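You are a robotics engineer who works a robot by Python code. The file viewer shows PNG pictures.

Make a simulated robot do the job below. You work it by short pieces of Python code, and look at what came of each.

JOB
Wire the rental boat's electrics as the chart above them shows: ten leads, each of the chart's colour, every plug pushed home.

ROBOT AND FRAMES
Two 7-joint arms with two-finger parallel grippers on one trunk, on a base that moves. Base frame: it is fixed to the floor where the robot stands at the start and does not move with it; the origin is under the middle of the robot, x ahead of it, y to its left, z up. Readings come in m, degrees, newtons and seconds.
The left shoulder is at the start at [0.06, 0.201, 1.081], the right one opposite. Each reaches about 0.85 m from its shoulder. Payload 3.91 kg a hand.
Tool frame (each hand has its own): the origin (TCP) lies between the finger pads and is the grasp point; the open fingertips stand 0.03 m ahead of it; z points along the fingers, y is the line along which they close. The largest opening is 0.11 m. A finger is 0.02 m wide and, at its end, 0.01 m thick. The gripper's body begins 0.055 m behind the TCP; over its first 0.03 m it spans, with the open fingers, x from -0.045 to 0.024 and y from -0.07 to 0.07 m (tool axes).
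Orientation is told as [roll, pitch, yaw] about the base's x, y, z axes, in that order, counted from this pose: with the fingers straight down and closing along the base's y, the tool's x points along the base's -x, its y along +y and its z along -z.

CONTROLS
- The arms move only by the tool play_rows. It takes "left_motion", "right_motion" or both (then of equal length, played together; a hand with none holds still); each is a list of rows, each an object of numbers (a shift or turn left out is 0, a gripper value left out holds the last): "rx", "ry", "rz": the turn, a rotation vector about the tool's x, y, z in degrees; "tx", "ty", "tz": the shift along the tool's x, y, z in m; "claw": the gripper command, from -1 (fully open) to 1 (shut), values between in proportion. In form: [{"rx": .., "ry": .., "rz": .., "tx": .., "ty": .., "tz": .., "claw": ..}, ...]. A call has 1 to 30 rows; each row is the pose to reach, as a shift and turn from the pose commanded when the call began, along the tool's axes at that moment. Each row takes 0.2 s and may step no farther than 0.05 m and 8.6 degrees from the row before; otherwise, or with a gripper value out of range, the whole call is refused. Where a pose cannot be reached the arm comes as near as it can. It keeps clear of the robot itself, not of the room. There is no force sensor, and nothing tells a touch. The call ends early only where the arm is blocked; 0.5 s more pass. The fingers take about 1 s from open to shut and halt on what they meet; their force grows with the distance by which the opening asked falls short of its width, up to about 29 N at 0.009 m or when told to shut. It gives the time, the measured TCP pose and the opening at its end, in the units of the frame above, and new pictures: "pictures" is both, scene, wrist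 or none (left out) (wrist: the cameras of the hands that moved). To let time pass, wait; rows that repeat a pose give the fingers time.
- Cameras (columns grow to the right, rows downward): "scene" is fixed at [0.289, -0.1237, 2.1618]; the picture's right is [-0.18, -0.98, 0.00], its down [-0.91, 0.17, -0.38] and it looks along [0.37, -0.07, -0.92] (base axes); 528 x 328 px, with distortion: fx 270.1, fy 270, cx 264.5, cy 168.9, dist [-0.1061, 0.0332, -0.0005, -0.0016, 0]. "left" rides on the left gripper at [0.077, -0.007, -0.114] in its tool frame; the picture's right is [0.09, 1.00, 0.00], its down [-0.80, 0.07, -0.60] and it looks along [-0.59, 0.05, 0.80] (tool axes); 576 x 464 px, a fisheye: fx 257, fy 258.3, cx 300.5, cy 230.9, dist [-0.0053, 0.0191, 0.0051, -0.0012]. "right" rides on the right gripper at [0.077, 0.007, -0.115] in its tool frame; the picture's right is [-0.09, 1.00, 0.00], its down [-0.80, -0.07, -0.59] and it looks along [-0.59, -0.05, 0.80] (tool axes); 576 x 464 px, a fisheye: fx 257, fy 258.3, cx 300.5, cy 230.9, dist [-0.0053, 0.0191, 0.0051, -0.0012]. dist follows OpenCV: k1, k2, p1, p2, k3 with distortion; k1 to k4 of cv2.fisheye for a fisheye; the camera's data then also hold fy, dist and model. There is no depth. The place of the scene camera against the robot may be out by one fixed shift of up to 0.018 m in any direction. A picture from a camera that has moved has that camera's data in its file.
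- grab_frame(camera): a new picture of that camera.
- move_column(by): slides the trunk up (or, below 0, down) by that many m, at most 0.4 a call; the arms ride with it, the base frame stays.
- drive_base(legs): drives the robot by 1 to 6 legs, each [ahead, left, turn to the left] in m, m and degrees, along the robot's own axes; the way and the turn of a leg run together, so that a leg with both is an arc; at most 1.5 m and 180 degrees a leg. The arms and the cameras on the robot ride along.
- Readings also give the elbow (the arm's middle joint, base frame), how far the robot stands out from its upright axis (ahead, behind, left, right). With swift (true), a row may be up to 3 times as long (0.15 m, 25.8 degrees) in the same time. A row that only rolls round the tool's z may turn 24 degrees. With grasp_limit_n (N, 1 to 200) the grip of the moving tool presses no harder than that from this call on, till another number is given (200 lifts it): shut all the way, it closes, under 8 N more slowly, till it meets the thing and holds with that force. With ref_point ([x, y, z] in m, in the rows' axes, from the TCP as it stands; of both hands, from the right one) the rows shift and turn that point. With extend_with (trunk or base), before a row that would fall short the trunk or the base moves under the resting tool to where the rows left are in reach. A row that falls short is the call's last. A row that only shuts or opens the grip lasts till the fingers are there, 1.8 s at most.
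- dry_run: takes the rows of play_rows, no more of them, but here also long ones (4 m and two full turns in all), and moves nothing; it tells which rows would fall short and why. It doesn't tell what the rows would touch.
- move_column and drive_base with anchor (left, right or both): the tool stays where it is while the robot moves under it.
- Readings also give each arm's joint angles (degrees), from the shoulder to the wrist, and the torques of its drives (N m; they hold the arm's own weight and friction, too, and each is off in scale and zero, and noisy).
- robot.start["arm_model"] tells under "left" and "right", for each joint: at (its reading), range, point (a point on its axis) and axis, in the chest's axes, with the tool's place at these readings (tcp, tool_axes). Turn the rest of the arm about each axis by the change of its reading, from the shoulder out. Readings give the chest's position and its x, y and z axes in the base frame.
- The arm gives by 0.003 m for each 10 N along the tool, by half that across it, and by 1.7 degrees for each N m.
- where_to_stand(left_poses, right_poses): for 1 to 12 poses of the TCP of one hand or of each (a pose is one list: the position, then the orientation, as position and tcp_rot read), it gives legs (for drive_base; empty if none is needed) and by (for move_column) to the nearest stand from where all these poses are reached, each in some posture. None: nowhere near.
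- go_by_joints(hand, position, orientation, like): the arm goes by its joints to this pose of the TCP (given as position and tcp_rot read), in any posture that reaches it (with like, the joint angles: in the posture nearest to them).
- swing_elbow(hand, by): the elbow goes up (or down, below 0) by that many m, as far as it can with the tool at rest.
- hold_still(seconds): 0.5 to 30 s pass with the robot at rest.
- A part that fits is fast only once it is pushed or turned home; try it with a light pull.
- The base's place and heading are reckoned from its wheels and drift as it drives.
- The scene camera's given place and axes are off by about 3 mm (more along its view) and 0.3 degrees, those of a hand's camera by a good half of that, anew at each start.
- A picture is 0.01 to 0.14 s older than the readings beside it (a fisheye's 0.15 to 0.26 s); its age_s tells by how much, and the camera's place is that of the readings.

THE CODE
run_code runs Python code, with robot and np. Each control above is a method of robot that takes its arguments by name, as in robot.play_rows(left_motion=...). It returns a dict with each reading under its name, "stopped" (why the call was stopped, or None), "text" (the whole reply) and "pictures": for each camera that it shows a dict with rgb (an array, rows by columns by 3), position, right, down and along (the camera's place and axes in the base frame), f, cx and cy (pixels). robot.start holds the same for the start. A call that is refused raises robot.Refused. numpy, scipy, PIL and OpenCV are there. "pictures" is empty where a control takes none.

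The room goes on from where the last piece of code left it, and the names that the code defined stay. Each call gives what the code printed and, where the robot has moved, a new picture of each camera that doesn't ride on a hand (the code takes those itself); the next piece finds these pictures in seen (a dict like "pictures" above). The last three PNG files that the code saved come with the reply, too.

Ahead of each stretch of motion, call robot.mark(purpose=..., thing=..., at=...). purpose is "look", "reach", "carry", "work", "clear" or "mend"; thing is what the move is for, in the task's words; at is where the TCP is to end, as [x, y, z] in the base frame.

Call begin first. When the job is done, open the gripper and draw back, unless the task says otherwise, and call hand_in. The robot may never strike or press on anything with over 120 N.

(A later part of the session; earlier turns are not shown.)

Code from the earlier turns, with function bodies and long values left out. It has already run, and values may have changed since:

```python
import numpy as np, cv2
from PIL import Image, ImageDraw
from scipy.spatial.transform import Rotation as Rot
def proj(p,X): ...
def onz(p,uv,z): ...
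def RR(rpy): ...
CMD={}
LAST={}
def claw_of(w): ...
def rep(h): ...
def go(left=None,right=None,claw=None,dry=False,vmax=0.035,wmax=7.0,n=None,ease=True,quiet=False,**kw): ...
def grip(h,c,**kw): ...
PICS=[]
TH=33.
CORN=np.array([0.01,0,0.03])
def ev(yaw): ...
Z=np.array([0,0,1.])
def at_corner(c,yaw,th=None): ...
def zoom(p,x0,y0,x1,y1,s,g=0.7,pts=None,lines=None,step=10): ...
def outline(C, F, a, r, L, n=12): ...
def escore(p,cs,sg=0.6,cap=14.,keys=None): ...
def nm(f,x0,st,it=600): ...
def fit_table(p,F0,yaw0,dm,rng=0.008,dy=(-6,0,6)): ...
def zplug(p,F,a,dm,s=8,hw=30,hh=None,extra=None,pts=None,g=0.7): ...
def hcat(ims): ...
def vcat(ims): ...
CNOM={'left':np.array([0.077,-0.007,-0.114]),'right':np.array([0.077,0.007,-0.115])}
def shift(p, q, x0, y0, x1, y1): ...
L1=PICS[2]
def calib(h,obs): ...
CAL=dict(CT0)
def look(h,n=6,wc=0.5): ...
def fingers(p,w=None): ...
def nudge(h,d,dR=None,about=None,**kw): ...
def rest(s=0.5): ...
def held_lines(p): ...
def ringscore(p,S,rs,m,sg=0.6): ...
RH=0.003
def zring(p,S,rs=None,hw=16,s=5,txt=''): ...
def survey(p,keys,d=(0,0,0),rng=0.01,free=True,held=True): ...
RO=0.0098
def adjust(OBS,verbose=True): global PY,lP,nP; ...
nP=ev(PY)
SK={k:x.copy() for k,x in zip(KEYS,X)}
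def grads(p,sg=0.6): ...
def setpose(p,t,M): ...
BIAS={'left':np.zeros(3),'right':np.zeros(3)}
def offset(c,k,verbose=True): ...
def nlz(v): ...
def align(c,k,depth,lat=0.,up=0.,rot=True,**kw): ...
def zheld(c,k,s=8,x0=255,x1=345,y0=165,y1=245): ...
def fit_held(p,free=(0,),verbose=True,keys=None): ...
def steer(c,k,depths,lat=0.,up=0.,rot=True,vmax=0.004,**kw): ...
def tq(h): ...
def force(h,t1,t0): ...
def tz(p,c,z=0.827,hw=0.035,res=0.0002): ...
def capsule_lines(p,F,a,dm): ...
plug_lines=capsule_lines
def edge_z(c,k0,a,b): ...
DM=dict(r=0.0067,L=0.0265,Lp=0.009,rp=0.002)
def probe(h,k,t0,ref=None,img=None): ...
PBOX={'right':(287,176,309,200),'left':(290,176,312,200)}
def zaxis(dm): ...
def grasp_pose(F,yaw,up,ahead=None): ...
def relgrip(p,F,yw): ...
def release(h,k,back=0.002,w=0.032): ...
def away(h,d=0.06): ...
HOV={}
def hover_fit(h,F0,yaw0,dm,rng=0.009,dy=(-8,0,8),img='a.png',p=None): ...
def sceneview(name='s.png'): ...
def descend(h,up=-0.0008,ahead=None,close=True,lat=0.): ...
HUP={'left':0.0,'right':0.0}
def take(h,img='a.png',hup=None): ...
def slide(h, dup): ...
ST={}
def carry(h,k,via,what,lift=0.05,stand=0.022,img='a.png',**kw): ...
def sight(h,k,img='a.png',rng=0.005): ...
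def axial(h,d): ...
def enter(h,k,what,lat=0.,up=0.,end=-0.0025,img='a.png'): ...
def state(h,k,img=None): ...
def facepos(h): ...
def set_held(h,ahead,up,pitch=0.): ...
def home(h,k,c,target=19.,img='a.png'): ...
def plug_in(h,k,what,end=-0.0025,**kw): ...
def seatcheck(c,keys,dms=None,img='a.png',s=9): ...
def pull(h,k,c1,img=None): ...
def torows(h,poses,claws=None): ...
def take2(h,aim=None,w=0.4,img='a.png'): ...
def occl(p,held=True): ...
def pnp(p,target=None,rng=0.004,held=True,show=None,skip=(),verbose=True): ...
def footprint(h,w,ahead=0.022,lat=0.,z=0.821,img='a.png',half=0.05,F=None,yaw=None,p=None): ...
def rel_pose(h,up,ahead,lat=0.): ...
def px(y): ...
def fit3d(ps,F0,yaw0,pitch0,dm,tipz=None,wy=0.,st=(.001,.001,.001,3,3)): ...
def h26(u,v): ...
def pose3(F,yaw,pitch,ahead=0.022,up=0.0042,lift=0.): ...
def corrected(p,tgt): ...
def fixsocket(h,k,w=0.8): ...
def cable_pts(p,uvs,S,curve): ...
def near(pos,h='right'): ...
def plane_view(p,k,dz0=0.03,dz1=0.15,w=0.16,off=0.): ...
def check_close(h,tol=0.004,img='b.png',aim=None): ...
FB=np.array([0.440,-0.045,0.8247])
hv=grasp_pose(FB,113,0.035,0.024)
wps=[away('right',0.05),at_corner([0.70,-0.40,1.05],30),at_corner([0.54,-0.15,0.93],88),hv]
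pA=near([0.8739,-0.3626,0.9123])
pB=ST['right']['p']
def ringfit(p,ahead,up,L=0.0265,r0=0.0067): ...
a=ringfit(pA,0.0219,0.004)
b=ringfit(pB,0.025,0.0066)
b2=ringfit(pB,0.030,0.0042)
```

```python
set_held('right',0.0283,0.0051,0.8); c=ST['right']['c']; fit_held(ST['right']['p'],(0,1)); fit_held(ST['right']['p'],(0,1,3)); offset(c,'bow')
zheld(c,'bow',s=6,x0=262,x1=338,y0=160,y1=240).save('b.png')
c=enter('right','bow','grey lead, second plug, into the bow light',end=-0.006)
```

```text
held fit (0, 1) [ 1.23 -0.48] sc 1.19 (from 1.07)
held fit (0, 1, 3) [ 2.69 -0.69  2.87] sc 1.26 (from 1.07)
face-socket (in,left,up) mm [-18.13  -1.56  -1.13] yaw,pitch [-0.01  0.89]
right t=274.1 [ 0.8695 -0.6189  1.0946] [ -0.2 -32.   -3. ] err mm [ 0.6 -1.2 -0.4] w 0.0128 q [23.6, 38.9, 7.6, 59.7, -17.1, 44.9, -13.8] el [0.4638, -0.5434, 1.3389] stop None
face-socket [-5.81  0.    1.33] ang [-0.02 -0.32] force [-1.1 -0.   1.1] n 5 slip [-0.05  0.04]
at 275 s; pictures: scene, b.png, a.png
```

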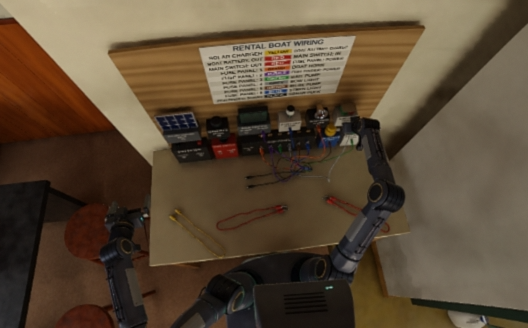

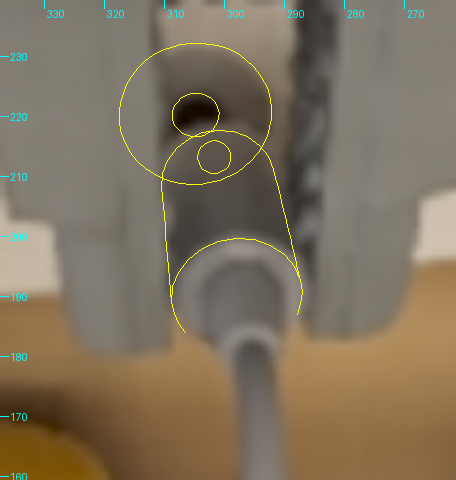

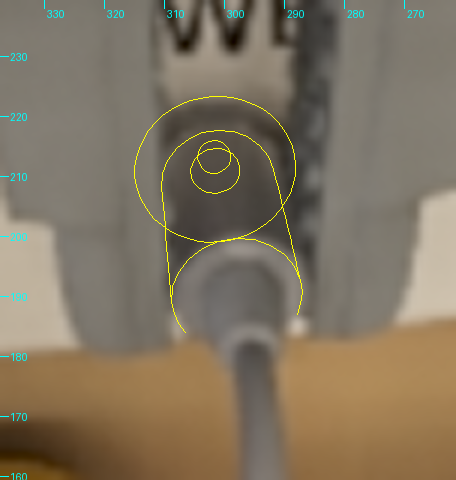

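```python
set_held('right',0.0245,0.0076,1.5); t_free=ST['right']['tq']
c=sight('right','bow',img='b.png')
```

```text
pnp d [-2.8 -1.4  0.5] [ 0.03  0.11 -0.03] sd [0.6 0.5 0.4] f5(-0.0,0.2) horn(-0.0,-0.4) bait(-0.0,0.1) stern(0.1,0.1) bilge(-0.1,-0.1)
face-socket (in,left,up) mm [-9.58  0.    3.89] yaw,pitch [-0.02  0.38]
held fit (0, 1) [ 0.42 -0.14] sc 1.21 (from 1.19)
held fit (0, 1, 3) [ 1.16 -0.13  1.25] sc 1.22 (from 1.19)
at 275 s; pictures: b.png
```

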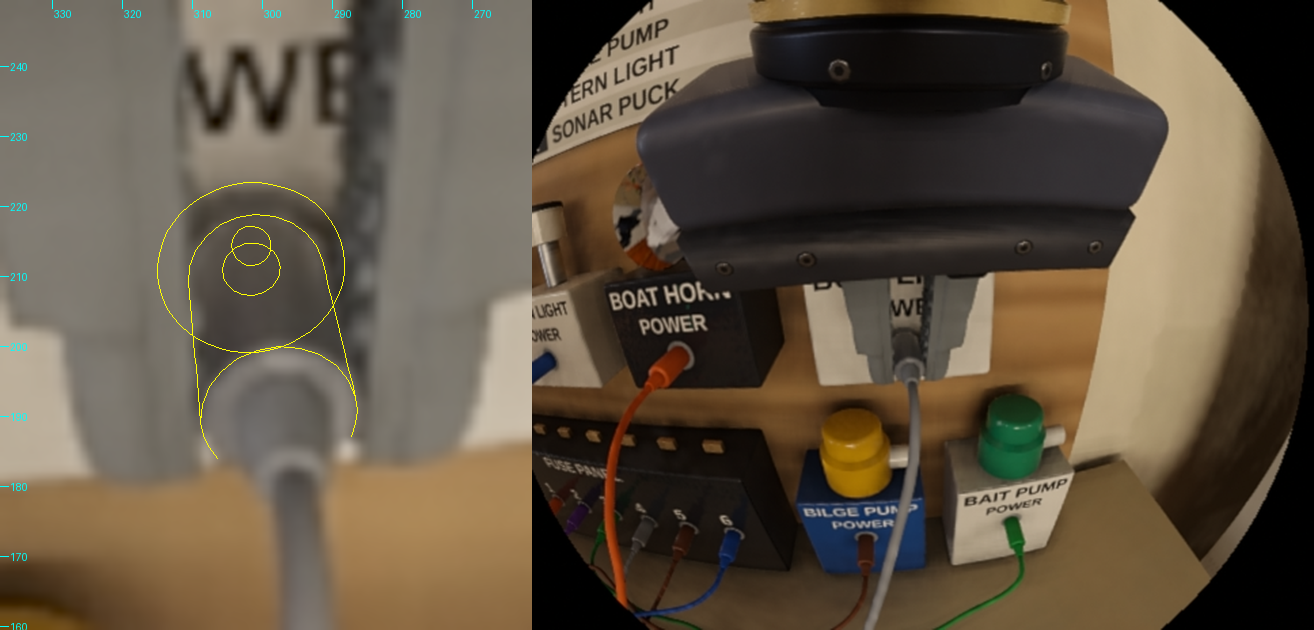

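```python
ST['right']['tq']=t_free
c=enter('right','bow','grey lead, second plug, into the bow light',end=-0.004)
```

```text
right t=275.5 [ 0.8745 -0.6169  1.0908] [ -0.3 -31.1  -3.1] err mm [-0.1  1.2 -0.6] w 0.0128 q [23.1, 40.2, 7.2, 57.9, -17.3, 46.2, -13.6] el [0.469, -0.5427, 1.3336] stop None
face-socket [-5.55  0.6  -0.13] ang [-0.05 -0.48] force [3.  0.7 0.9] n 9 slip [0.14 0.12]
at 276 s; pictures: scene, a.png
```

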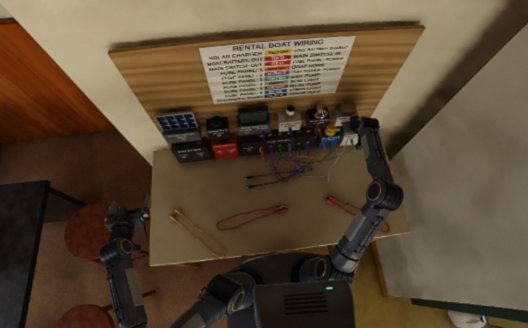

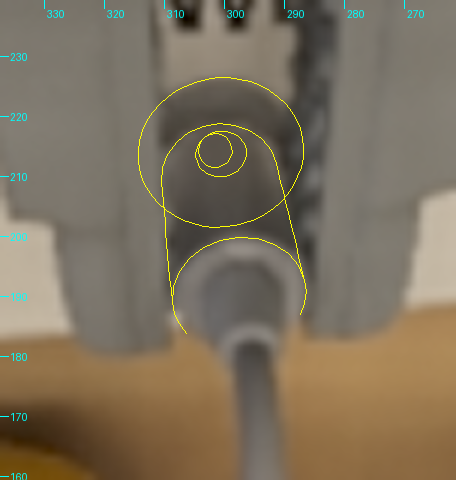

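```python
nudge('right',0.003*nP,ease=False,n=1,quiet=True); rest(); c=state('right','bow','a.png')
```

```text
face-socket [-3.87  0.4  -0.04] ang [-0.03 -1.09] force [6.6 0.6 4.7] n 5 slip [0.12 0.09]
at 277 s; pictures: scene, a.png
```

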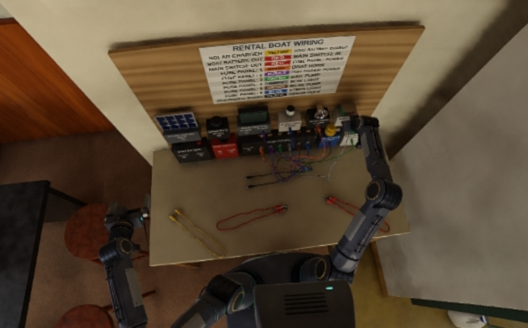

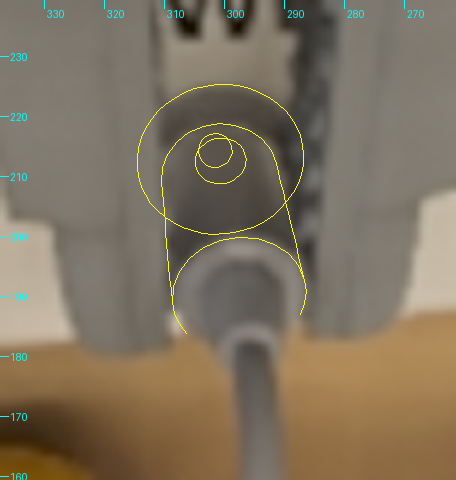

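```python
c1=home('right','bow',c,target=20.)
```

```text
face-socket [ 1.64  0.64 -0.46] ang [ 0.06 -1.54] force [16.2 -0.8  3.7] n 6 slip [ 0.09 -0.02]
seat gap by the picture -0.68 mm
at 279 s; pictures: scene, a.png
```

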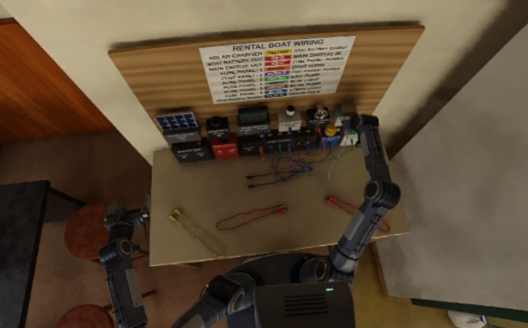

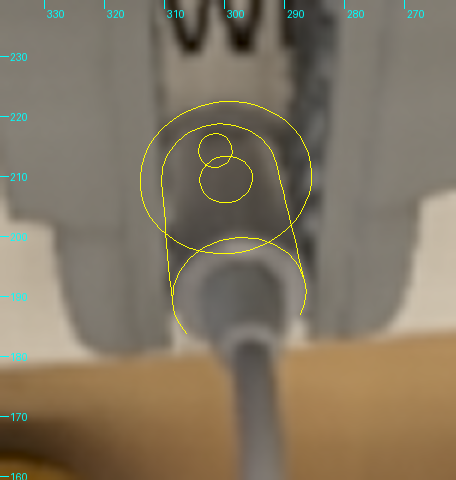

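```python
c2=pull('right','bow',c1)
seatcheck(pnp(pB,'bow',verbose=False),['horn'],img='b.png',s=6)
DR=dict(r=0.0095,L=0.028,Lp=0.028,rp=0.0031)
ims=[]
for p,F0,yw in ((near([0.5154,-0.2916,0.8864]),[0.603,-0.262],-87),(near([0.6667,-0.246,0.9518]),[0.603,-0.262],-87),(near([0.6667,-0.246,0.9518]),[0.622,-0.257],-98),(near([0.5351,-0.4431,0.8862]),[0.612,-0.502],42),(near([0.5351,-0.4431,0.8862]),[0.622,-0.518],36)):
    F,y_,sc=fit_table(p,np.array([*F0,0.8275]),yw,DR,rng=0.008); C=p['position']
    x,fv=nm(lambda x:-escore(p,outline(C,np.array([x[0],x[1],0.818+x[3]]),ev(x[2]),x[3],x[4])),[F[0],F[1],y_,DR['r'],DR['L']],[.0005,.0005,2,.0004,.001])
    print(x,round(fv,2)); ims.append(zplug(p,np.array([x[0],x[1],0.818+x[3]])+ev(x[2])*0.0,ev(x[2]),dict(DR,r=x[3],L=x[4]),hw=62,hh=55,s=4))
vcat([hcat(ims[:3]),hcat(ims[3:])]).save('a.png')
```

```text
face-socket [ 1.11  0.36 -0.38] ang [ 0.   -0.12] force [-3.9  1.   2.9] n 8 slip [ 0.05 -0.04]
moved under the pull -0.52 mm
horn face at 0.8 mm, sc 1.91
[  0.5977  -0.2705 -84.7204   0.009    0.0268] -1.25
[  0.6034  -0.2663 -85.0352   0.009    0.0263] -1.14
[   0.6227   -0.2607 -100.133     0.0088    0.0261] -1.31
[ 0.6161 -0.5081 35.244   0.0096  0.0288] -1.13
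[ 0.616  -0.509  33.7953  0.0092  0.0293] -1.16
at 280 s; pictures: scene, b.png, a.png
```

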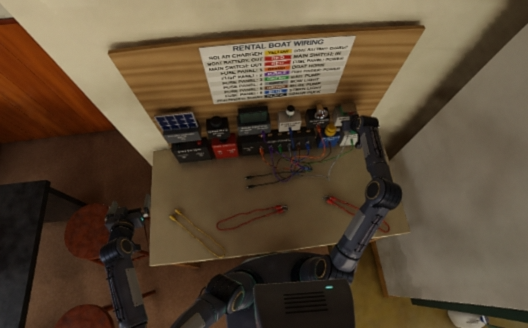

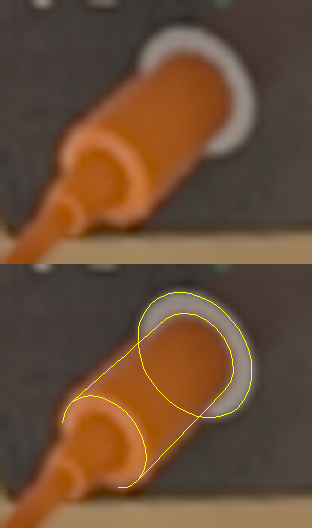

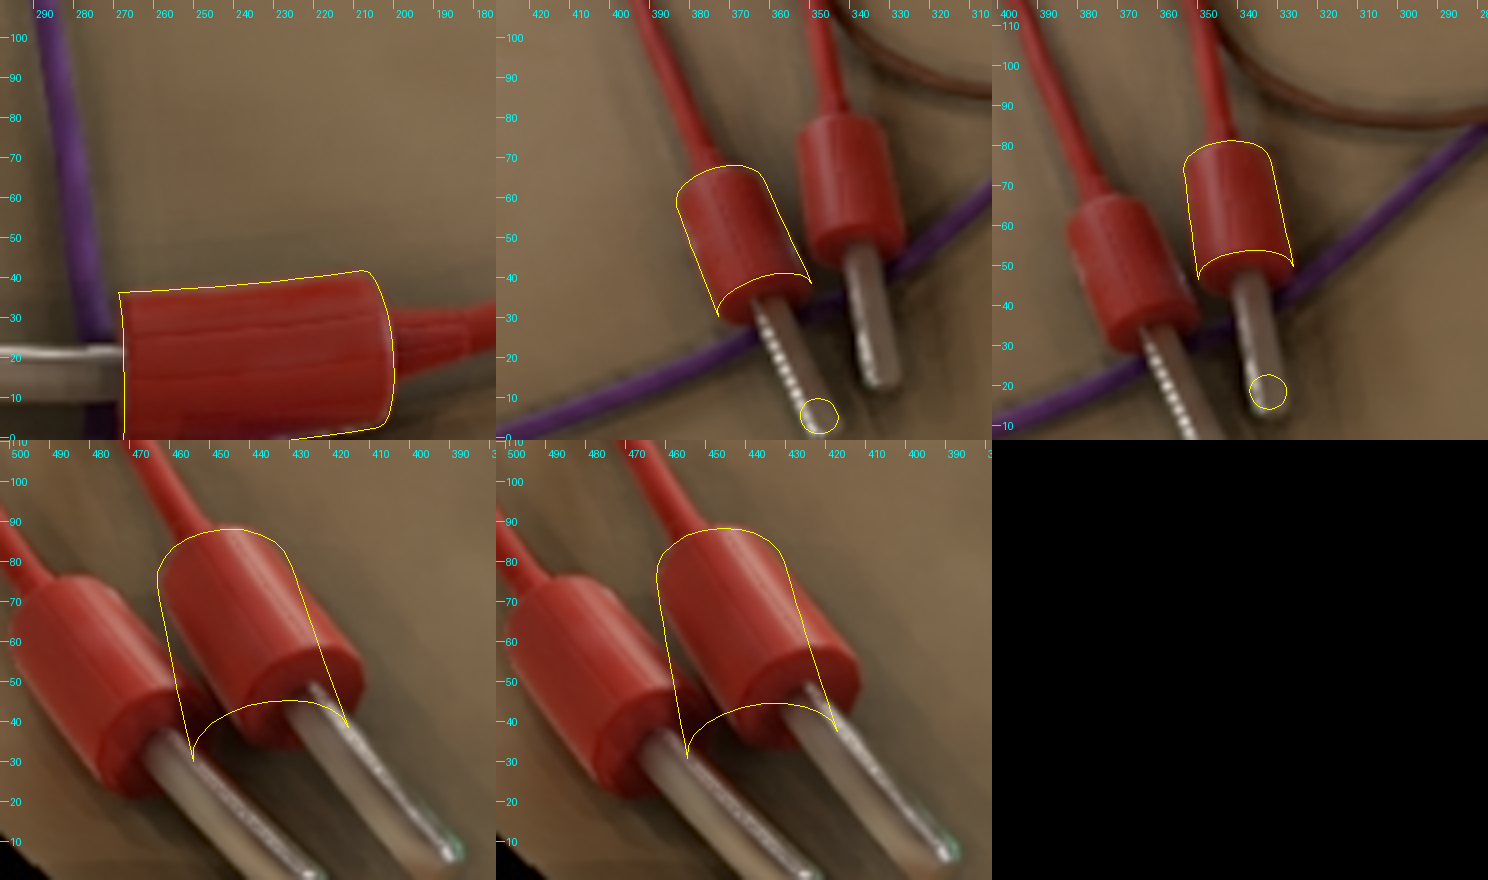

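```python
DR=dict(r=0.009,L=0.0263,Lp=0.030,rp=0.00315)
k1={o[0] for o in c1['obs']}&{o[0] for o in c2['obs']}; sk=tuple(k for k in SK if k not in k1); print(k1)
for cc in (c1,c2): offset(pnp(PICS[cc['id']],'bow',skip=sk,rng=0.005),'bow')
print(shift(PICS[c1['id']],PICS[c2['id']],291,226,311,245),shift(PICS[c1['id']],PICS[c2['id']],*PBOX['right']))
hcat([zoom(PICS[cc['id']],284,190,316,245,10,g=0.8) for cc in (c1,c2)]).save('a.png')
```

```text
{'f5', 'f6', 'horn', 'bait', 'stern', 'f4'}
pnp d [-3.8 -1.8  1.3] [-0.05  0.15  0.02] sd [0.5 0.5 0.3] f5(0.0,-0.0) f6(0.1,0.2) horn(-0.1,-0.1) bait(0.0,-0.0) f4(-0.2,-0.1) stern(0.1,0.1)
face-socket (in,left,up) mm [ 1.64  0.64 -0.46] yaw,pitch [ 0.06 -1.54]
pnp d [-2.5 -1.8  0.7] [0.   0.08 0.01] sd [0.5 0.4 0.3] f5(0.0,0.2) f6(0.1,-0.0) horn(0.0,-0.1) bait(-0.0,0.0) f4(-0.1,-0.0) stern(0.1,0.0)
face-socket (in,left,up) mm [ 1.22  0.38 -0.34] yaw,pitch [ 0.03 -0.12]
(array([-0.0573,  0.4036], dtype=float32), 0.991) (array([-0.0477,  0.0021], dtype=float32), 0.982)
at 280 s; pictures: a.png
```

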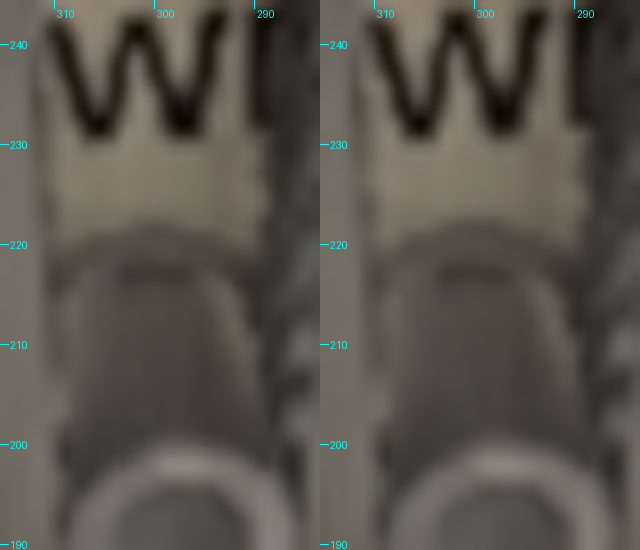

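```python
FR1=np.array([0.6227,-0.261,0.827]); FR2=np.array([0.617,-0.508,0.827])
hl=grasp_pose(FR1,-98,0.05,0.045); hr=grasp_pose(FR2,50,0.055,0.05)
wl=[at_corner([0.62,0.02,1.05],-50,42),hl]; wr=[away('right',0.05),at_corner([0.68,-0.60,1.02],25),hr]
d=go(left=wl,right=wr,dry=True)
if 'every row is in reach' in d['text']:
    robot.mark(purpose='clear',thing='grey lead, second plug',at=away('right')[0].tolist())
    release('right','bow',back=0.002,w=0.028)
    robot.mark(purpose='reach',thing='red leads, first plugs',at=hl[0].tolist())
    go(left=wl,right=wr,claw={'left':claw_of(0.022)}); rest()
    Lh=look('left'); Rh=look('right')
    hcat([zoom(Lh,240,90,370,225,6,lines=fingers(Lh)),zoom(Rh,230,90,370,225,6)]).save('a.png')
    hcat([zoom(L1,370,180,440,265,8,lines=fingers(L1,0.1097)),zoom(L1,180,165,250,250,8,lines=fingers(L1,0.1097))]).save('b.png')
```

```text
20 rows: every row is in reach
open 0.0277
left t=287.9 [ 0.6316 -0.2066  0.9009] [  0.  -32.9 -98.2] err mm [ 1.5  2.  -0.1] w 0.0217 q [-17.0, 54.1, -2.7, 104.4, 36.0, 27.0, -115.0] el [0.5323, 0.0235, 1.3366] stop None
right t=287.9 [ 0.5811 -0.5541  0.9059] [  0.5 -33.   49.6] err mm [ 1.4 -1.7 -0.1] w 0.0277 q [74.3, 33.5, 33.1, 113.1, 3.4, 28.4, -103.6] el [0.3192, -0.6371, 1.3249] stop None
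at 288 s; pictures: scene, a.png, b.png
```

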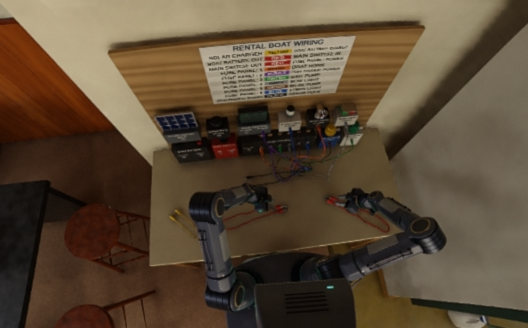

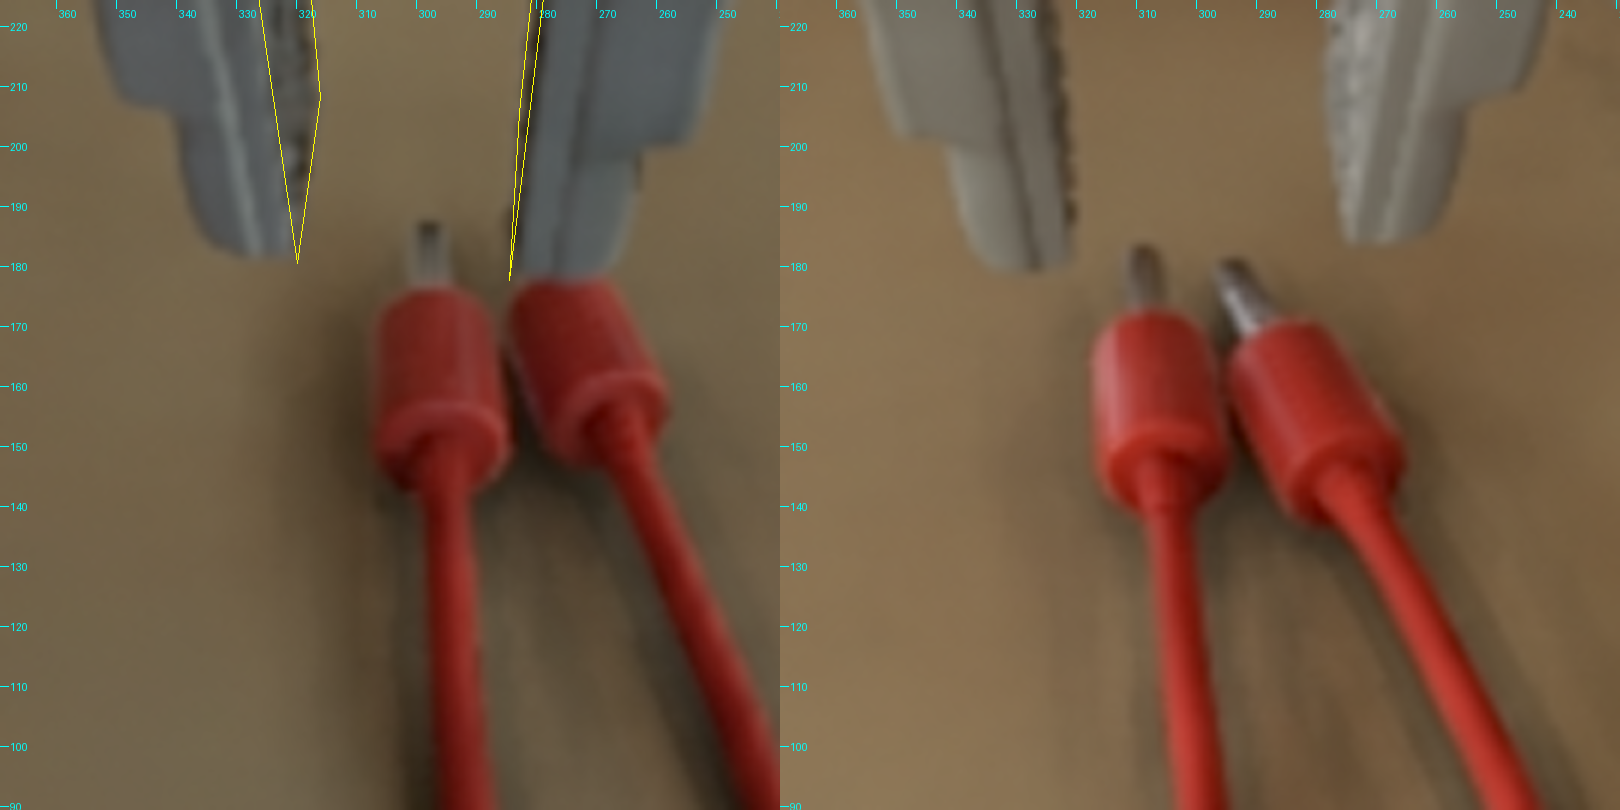

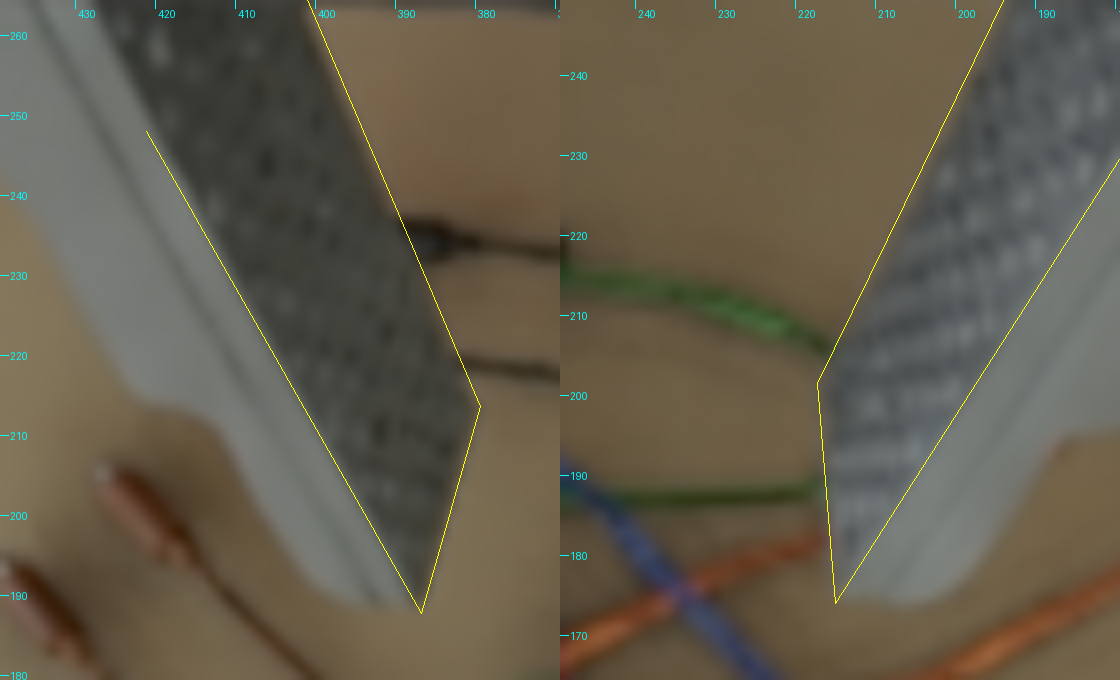

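```python
CALL0=CAL['left']
obs=[(np.array([.01,0.1097/2,.03]),np.array([386.7,188.7])),(np.array([.01,-0.1097/2,.03]),np.array([214.6,174.7])),(np.array([.01,0.0217/2,.03]),np.array([320,181.3])),(np.array([.01,-0.0217/2,.03]),np.array([284,178.3]))]
CAL['left']=calib('left',obs); print(CAL['left'][0],CALL0[0],CAL['right'][0],CNOM, CORN, HUP, PBOX, BIAS, DR, DM)
Lh=look('left')
hover_fit('left',(0.6227,-0.261),-100,DR,p=Lh)
zoom(Lh,255,140,355,230,8,lines=fingers(Lh)).save('b.png')
footprint('left',0.026,img='c.png')
```

```text
[-0.3851  0.0146  0.9596  0.0033  0.0077 -0.0425] [ 0.0441 -0.1485 -0.012  -0.0081 -0.3487  0.0054  0.3234  0.1396]
[ 0.0766 -0.007  -0.113 ] [ 0.0763 -0.0071 -0.1136] [ 0.0784  0.0079 -0.1137] {'left': array([ 0.077, -0.007, -0.114]), 'right': array([ 0.077,  0.007, -0.115])} [0.01 0.   0.03] {'left': 0.0, 'right': 0.0} {'right': (287, 176, 309, 200), 'left': (290, 176, 312, 200)} {'left': array([0., 0., 0.]), 'right': array([-0.0028, -0.0014,  0.0005])} {'r': 0.009, 'L': 0.0263, 'Lp': 0.03, 'rp': 0.00315} {'r': 0.0067, 'L': 0.0265, 'Lp': 0.009, 'rp': 0.002}
plug [ 0.6212 -0.2646  0.827 ] -91.9 sc 1.21 ahead,left,up,dyaw [50.6 -3.5 49.6  6.3]
at 288 s; pictures: a.png, b.png, c.png
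```

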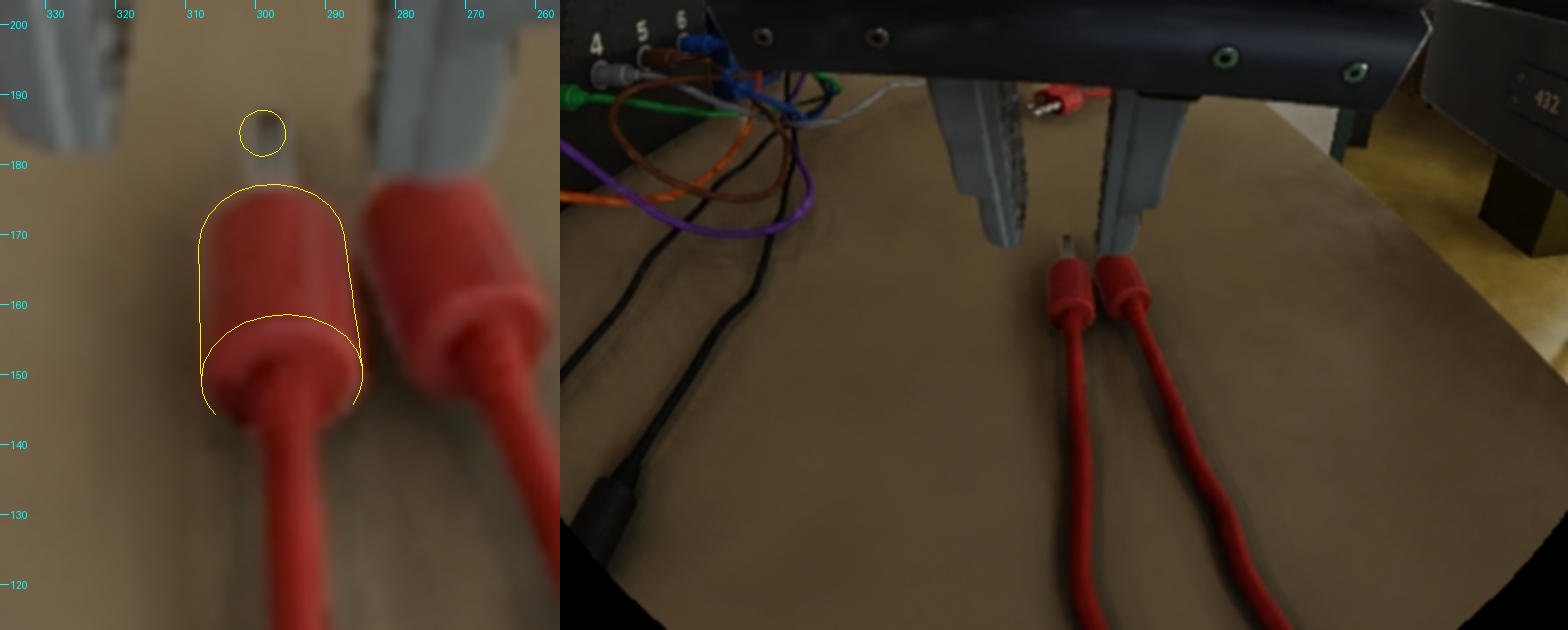

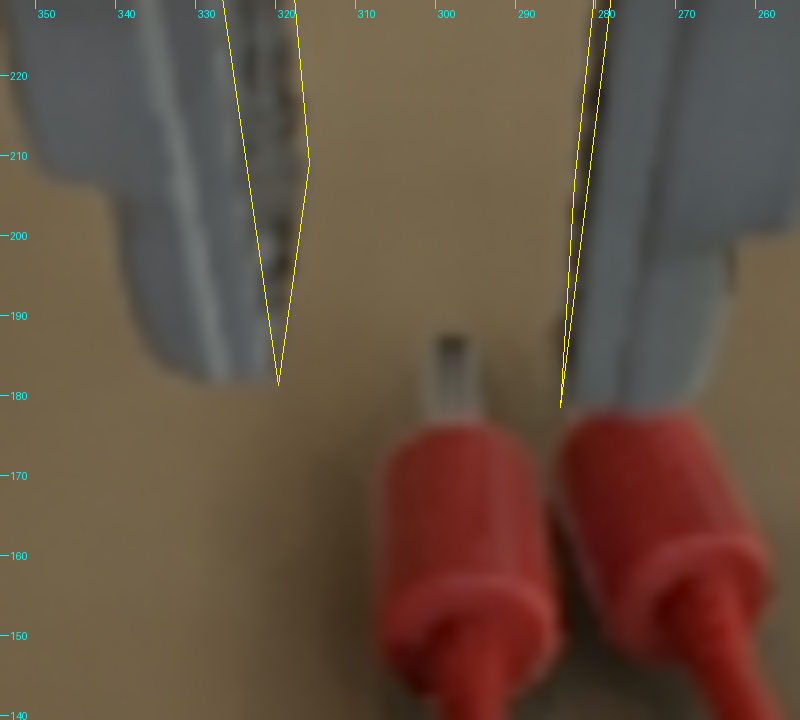

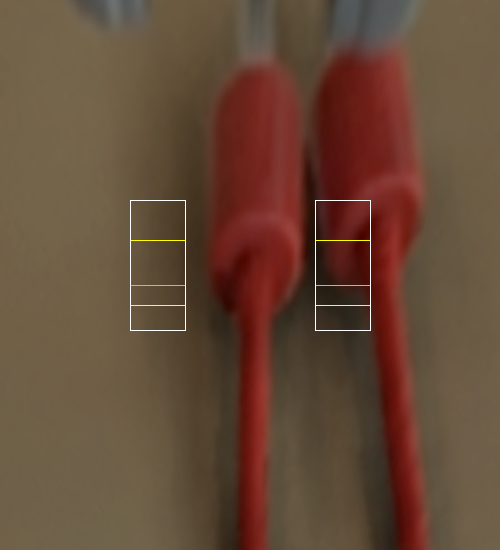

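```python
zz=zaxis(DR)
for nme,uv in dict(tip=(298,185),rear=(296.2,150.5),cab1=(295.5,135),cab2=(294.5,120),nrear=(269,155),ncab=(262,135),ncab2=(255,120)).items():
    print(nme,onz(Lh,np.array(uv,float),zz if 'cab' not in nme else zz-0.002))
def fit_free(p,F0,yaw0,dm,keys=None):
    C=np.array(p['position'])
    def f(x):
        return -escore(p,outline(C,np.array([x[0],x[1],F0[2]]),ev(x[2]),dm['r']+x[3],dm['L']+x[4]),0.6,keys=keys)
    b=min([nm(f,[F0[0]+i,F0[1]+j,yaw0+k,-0.0003,0],[.0007,.0007,2,.0003,.0007]) for i in (-.001,.001) for j in (-.002,0,.002) for k in (-4,0,4)],key=lambda t:t[1])
    return b
b=fit_free(Lh,np.array([0.6222,-0.263,zz]),-97,DR); print(b)
F=np.array([b[0][0],b[0][1],zz]); dmx=dict(DR,r=DR['r']+b[0][3],L=DR['L']+b[0][4])
b2=fit_free(Lh,np.array([0.603,-0.267,zz]),-85,DR,keys=['s1','s2','rear','b1','b2']); print(b2)
F2=np.array([b2[0][0],b2[0][1],zz]); dm2=dict(DR,r=DR['r']+b2[0][3],L=DR['L']+b2[0][4])
zoom(Lh,245,120,325,200,10,lines=plug_lines(Lh,F,ev(b[0][2]),dmx)+plug_lines(Lh,F2,ev(b2[0][2]),dm2)).save('a.png')
```

```text
tip [ 0.6194 -0.2926  0.827 ]
rear [ 0.622  -0.2398  0.827 ]
cab1 [ 0.6227 -0.2238  0.825 ]
cab2 [ 0.6233 -0.2081  0.825 ]
nrear [ 0.5995 -0.2451  0.827 ]
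ncab [ 0.5977 -0.2227  0.825 ]
ncab2 [ 0.5958 -0.2065  0.825 ]
(array([  0.6214,  -0.2644, -91.0657,  -0.0002,  -0.0009]), np.float64(-1.2217173505193286))
(array([  0.6036,  -0.2419, -98.6616,   0.0002,  -0.0263]), np.float64(-1.539304774408218))
at 288 s; pictures: a.png
```

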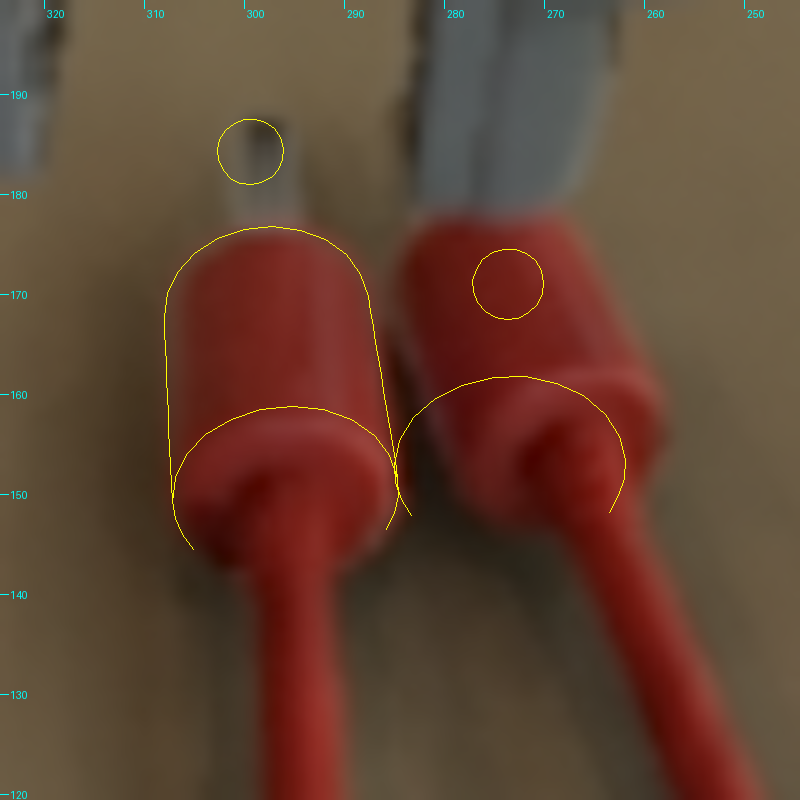

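```python
HOV['left'].update(F=np.array([0.6208,-0.2642,zz]),yaw=-93.)
h='left'
robot.mark(purpose='reach',thing='red lead, plug for BATTERY OUT',at=rel_pose(h,-0.001,0.022)[0].tolist())
descend(h,up=0.002,ahead=0.048,close=False) if False else None
pe=rel_pose(h,0.002,0.048); p0,R0_=CMD[h]; d=pe[0]-p0; P=[]
for fh,fv in ((.45,.2),(.85,.5),(1,.78),(1,.94),(1,1)):
    P.append((p0+np.array([d[0]*fh,d[1]*fh,d[2]*fv]),R0_@Rot.from_rotvec(Rot.from_matrix(R0_.T@pe[1]).as_rotvec()*fh).as_matrix()))
r=robot.play_rows(left_motion=torows(h,P,[claw_of(0.0145)]*5)); LAST['r']=r; CMD[h]=P[-1]; rep(h); rest(); print(force(h,tq(h),HOV[h]['tq']))
p=look(h); print(relgrip(p,HOV[h]['F'],HOV[h]['yaw']))
zoom(p,240,130,360,250,7,lines=plug_lines(p,HOV[h]['F'],ev(HOV[h]['yaw']),DR)).save('a.png'); La=p
```

```text
left t=289.8 [ 0.6226 -0.2079  0.8526] [  0.  -32.8 -93. ] err mm [ 0.1  2.1 -0.8] w 0.0148 q [-11.1, 60.6, 2.6, 106.0, 40.8, 16.2, -120.1] el [0.5582, 0.0335, 1.2999] stop None
[-1.2  1.4  2.3]
[48.4  0.7  1.9  0. ]
at 290 s; pictures: scene, a.png
```

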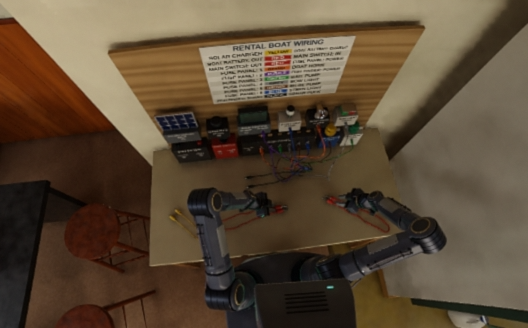

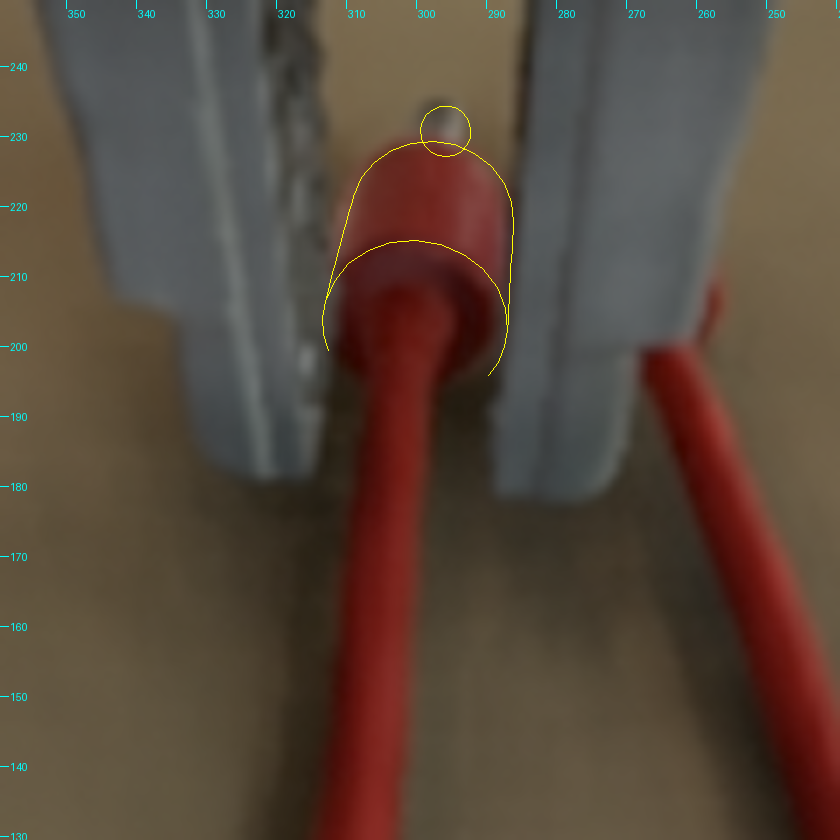

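```python
h='left'
HOV[h]['p']=La
pe=rel_pose(h,0.001,0.0225); p0,R0_=CMD[h]; d=pe[0]-p0
cl=claw_of(0.058)
P=[(p0+d*f,R0_) for f in (0,0.15,0.5,0.85,1)]
r=robot.play_rows(left_motion=torows(h,P,[cl]*5)); LAST['r']=r; CMD[h]=P[-1]; rep(h); rest(); print(force(h,tq(h),HOV[h]['tq']))
p=look(h); print(relgrip(p,HOV[h]['F'],HOV[h]['yaw']))
zoom(p,210,130,370,250,7,lines=plug_lines(p,HOV[h]['F'],ev(HOV[h]['yaw']),DR)).save('a.png'); Lb=p
```

```text
left t=292.3 [ 0.6219 -0.2338  0.8513] [  0.  -32.9 -93.2] err mm [ 0.1  2.  -1.1] w 0.0576 q [-14.1, 62.6, 3.4, 104.1, 41.3, 14.9, -117.6] el [0.5629, 0.0153, 1.2903] stop None
[-1.   1.2  2.4]
[22.3  0.   0.6  0.2]
at 293 s; pictures: scene, a.png
```

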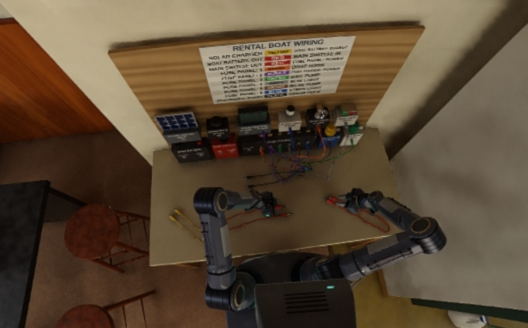

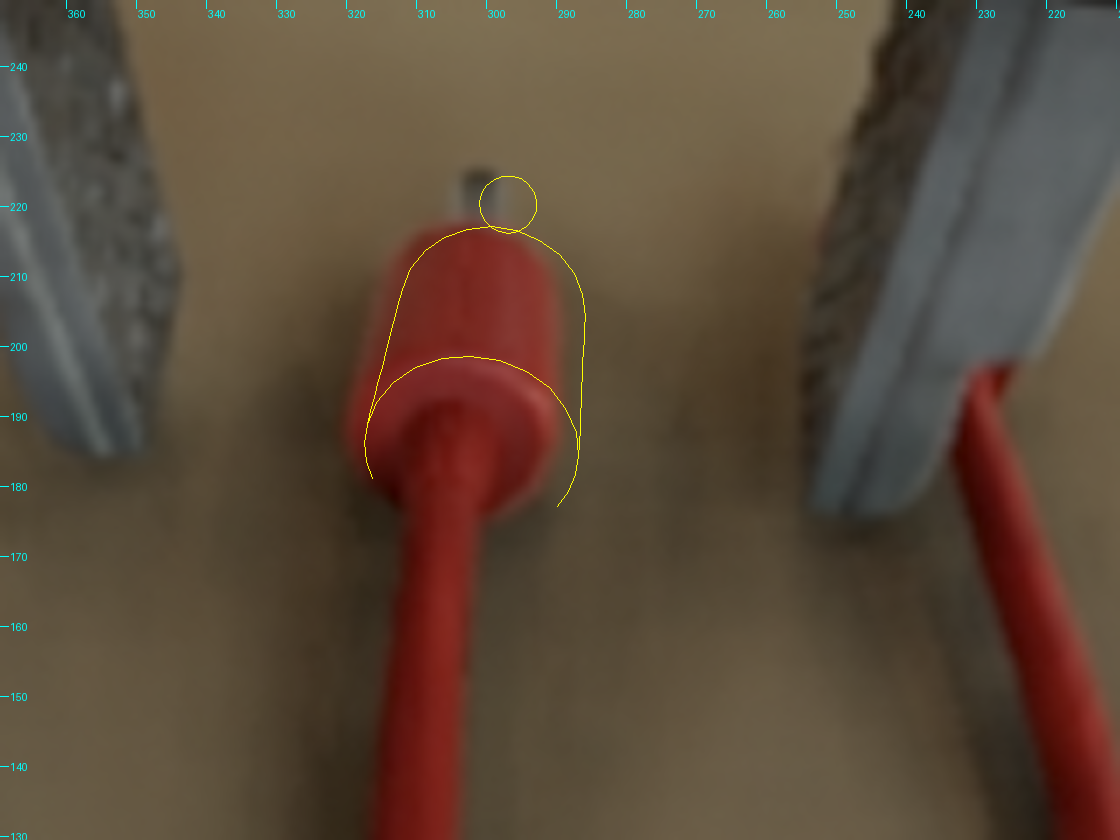

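```python
h='left'
p0,R0_=CMD[h]; d=ev(-93+90)*0.0018-Z*0.0011
P=[(p0+d,R0_)]
r=robot.play_rows(left_motion=torows(h,P,[claw_of(0.03)])); LAST['r']=r; CMD[h]=P[-1]
grip(h,1.0); rest(); print(force(h,tq(h),HOV[h]['tq']))
p=take2(h,0.0225)
fit_held(p,(0,1)); fit_held(p,(0,1,3)); fit_held(p,(0,1,3,4,5))
zoom(p,250,150,350,250,8,lines=held_lines(p)).save('a.png'); Image.fromarray(p['rgb'][::-1,::-1]).resize((1152,928),Image.LANCZOS).save('b.png')
```

```text
left t=294.2 [ 0.6244 -0.235   0.8501] [  0.1 -32.8 -93.2] err mm [ 0.8  0.9 -1.2] w 0.0162 q [-14.3, 62.8, 3.0, 103.6, 41.2, 15.4, -117.3] el [0.5625, 0.0115, 1.2945] stop None
[-1.4  1.4  1. ]
held: face from corner [25.   0.   6.5] corner z 0.8203 sc 0.92
held [24.4  0.   6.8]
held fit (0, 1) [ 0.01 -0.09] sc 0.94 (from 0.94)
held fit (0, 1, 3) [-0.14 -0.09 -0.77] sc 0.94 (from 0.94)
held fit (0, 1, 3, 4, 5) [-0.35 -0.14  0.73  0.34 -0.49] sc 0.99 (from 0.94)
at 295 s; pictures: scene, a.png, b.png
```

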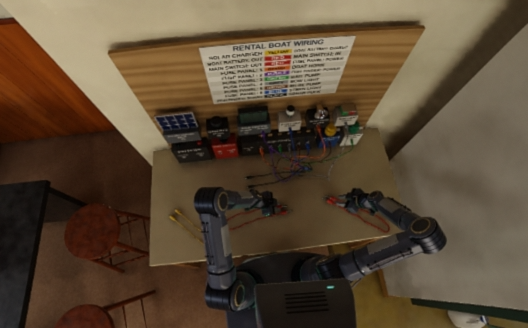

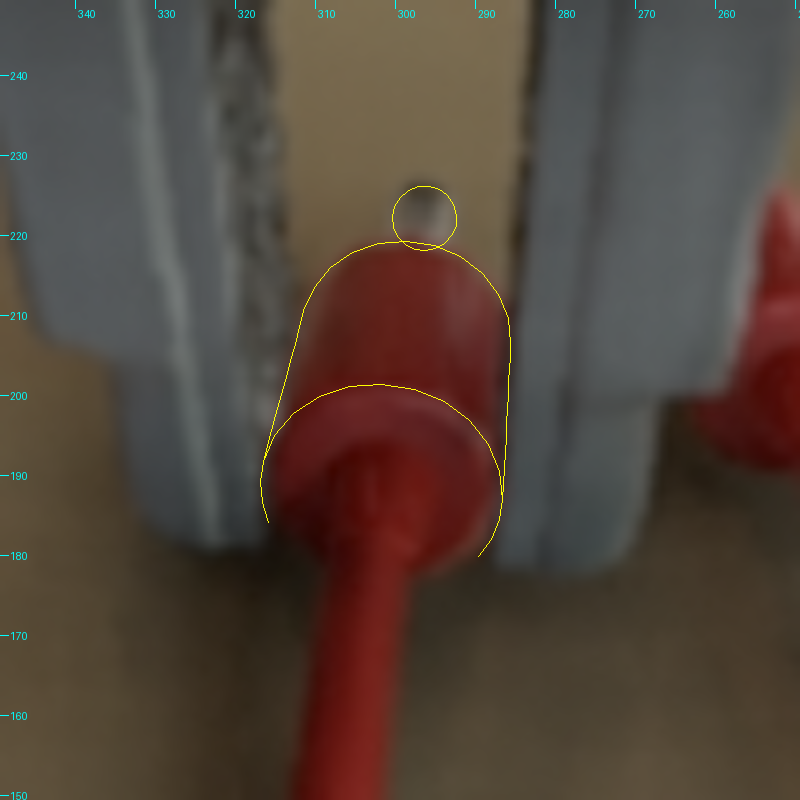

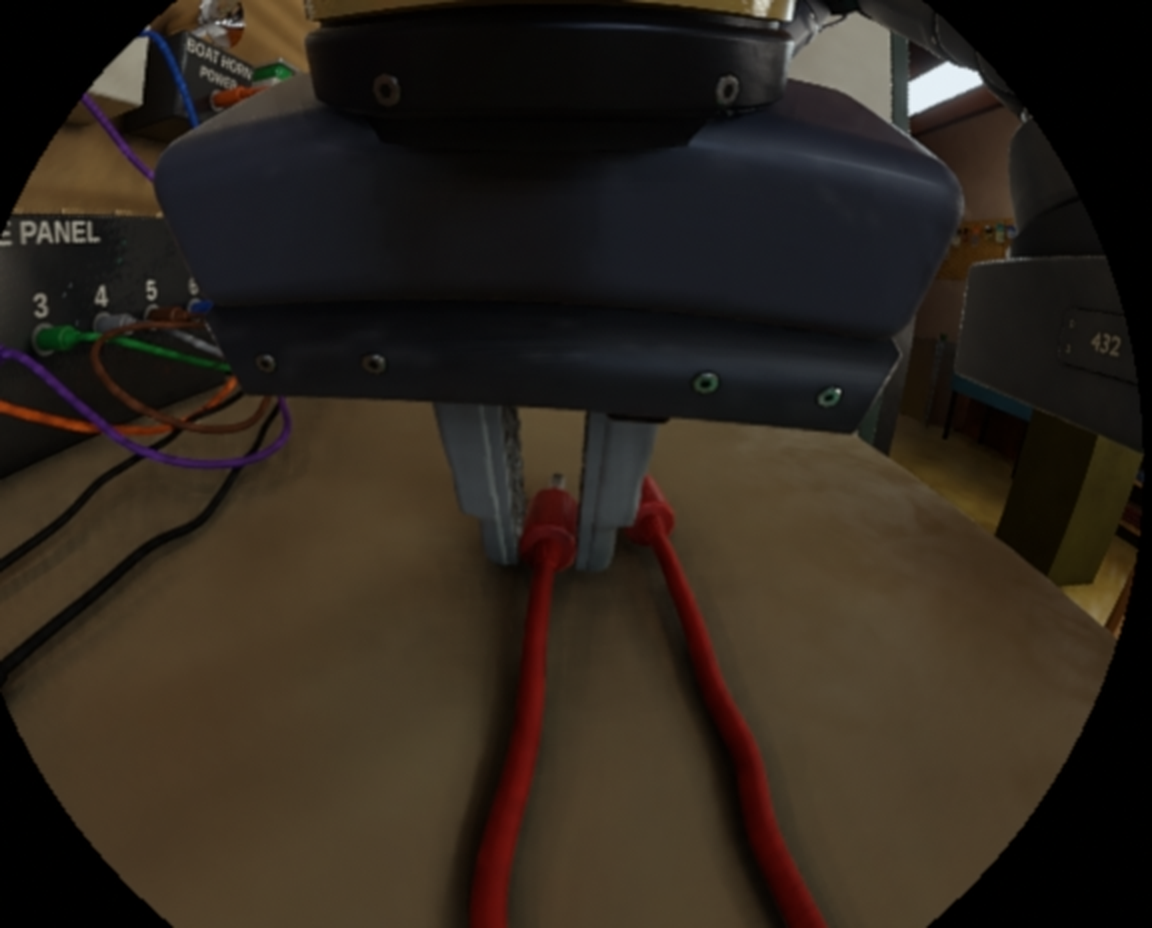

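```python
print({k:SK[k].round(4).tolist() for k in ('batL','batR','swI','swO','fP','solar','puck','fiL')}, RO,RH)
BIAS['left']=np.array([-0.0015,-0.001,0.0003])
_sight=sight
def sight7(h,k,img='a.png',rng=0.007): return _sight(h,k,img,rng)
sight=sight7
c=carry('left','batR',[(0.66,-0.17,0.92,-75),(0.75,0.0,0.93,-35),(0.83,0.095,0.895,-5)],'red lead to BATTERY OUT',lift=0.05,stand=0.05)
sight=_sight
```

```text
{'batL': [0.953, 0.1876, 0.8872], 'batR': [0.948, 0.0974, 0.8872], 'swI': [0.9424, -0.0022, 0.8872], 'swO': [0.9391, -0.0623, 0.8872], 'fP': [0.9342, -0.1521, 0.8872], 'solar': [0.9505, 0.1426, 1.0677], 'puck': [0.9414, -0.0225, 1.0677], 'fiL': [0.9344, -0.1489, 1.0677]} 0.0098 0.003
19 rows: every row is in reach
left t=299.0 [0.8659 0.1027 0.9114] [  0.3 -33.2  -3.4] err mm [-0.7  0.7  0.7] w 0.0162 q [-12.0, 58.8, -37.1, 82.0, 63.9, 17.3, -66.3] el [0.5538, 0.0337, 1.3063] stop None
pnp d [-2.2 -1.7 -0.7] [-0.05 -0.16 -0.2 ] sd [0.2 0.2 0.3] batL(0.0,0.0) batR(0.2,-0.2) swI(-0.3,0.1) swO(0.0,0.0) fP(0.1,-0.1) puck(0.0,-0.0) f1(-0.1,-0.0)
face-socket (in,left,up) mm [-51.21  -1.5   -1.04] yaw,pitch [-0.32  0.43]
held fit (0, 1) [-0.01  0.54] sc 1.03 (from 0.98)
held fit (0, 1, 3) [1.99 0.41 2.19] sc 1.05 (from 0.98)
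at 300 s; pictures: scene, a.png
```

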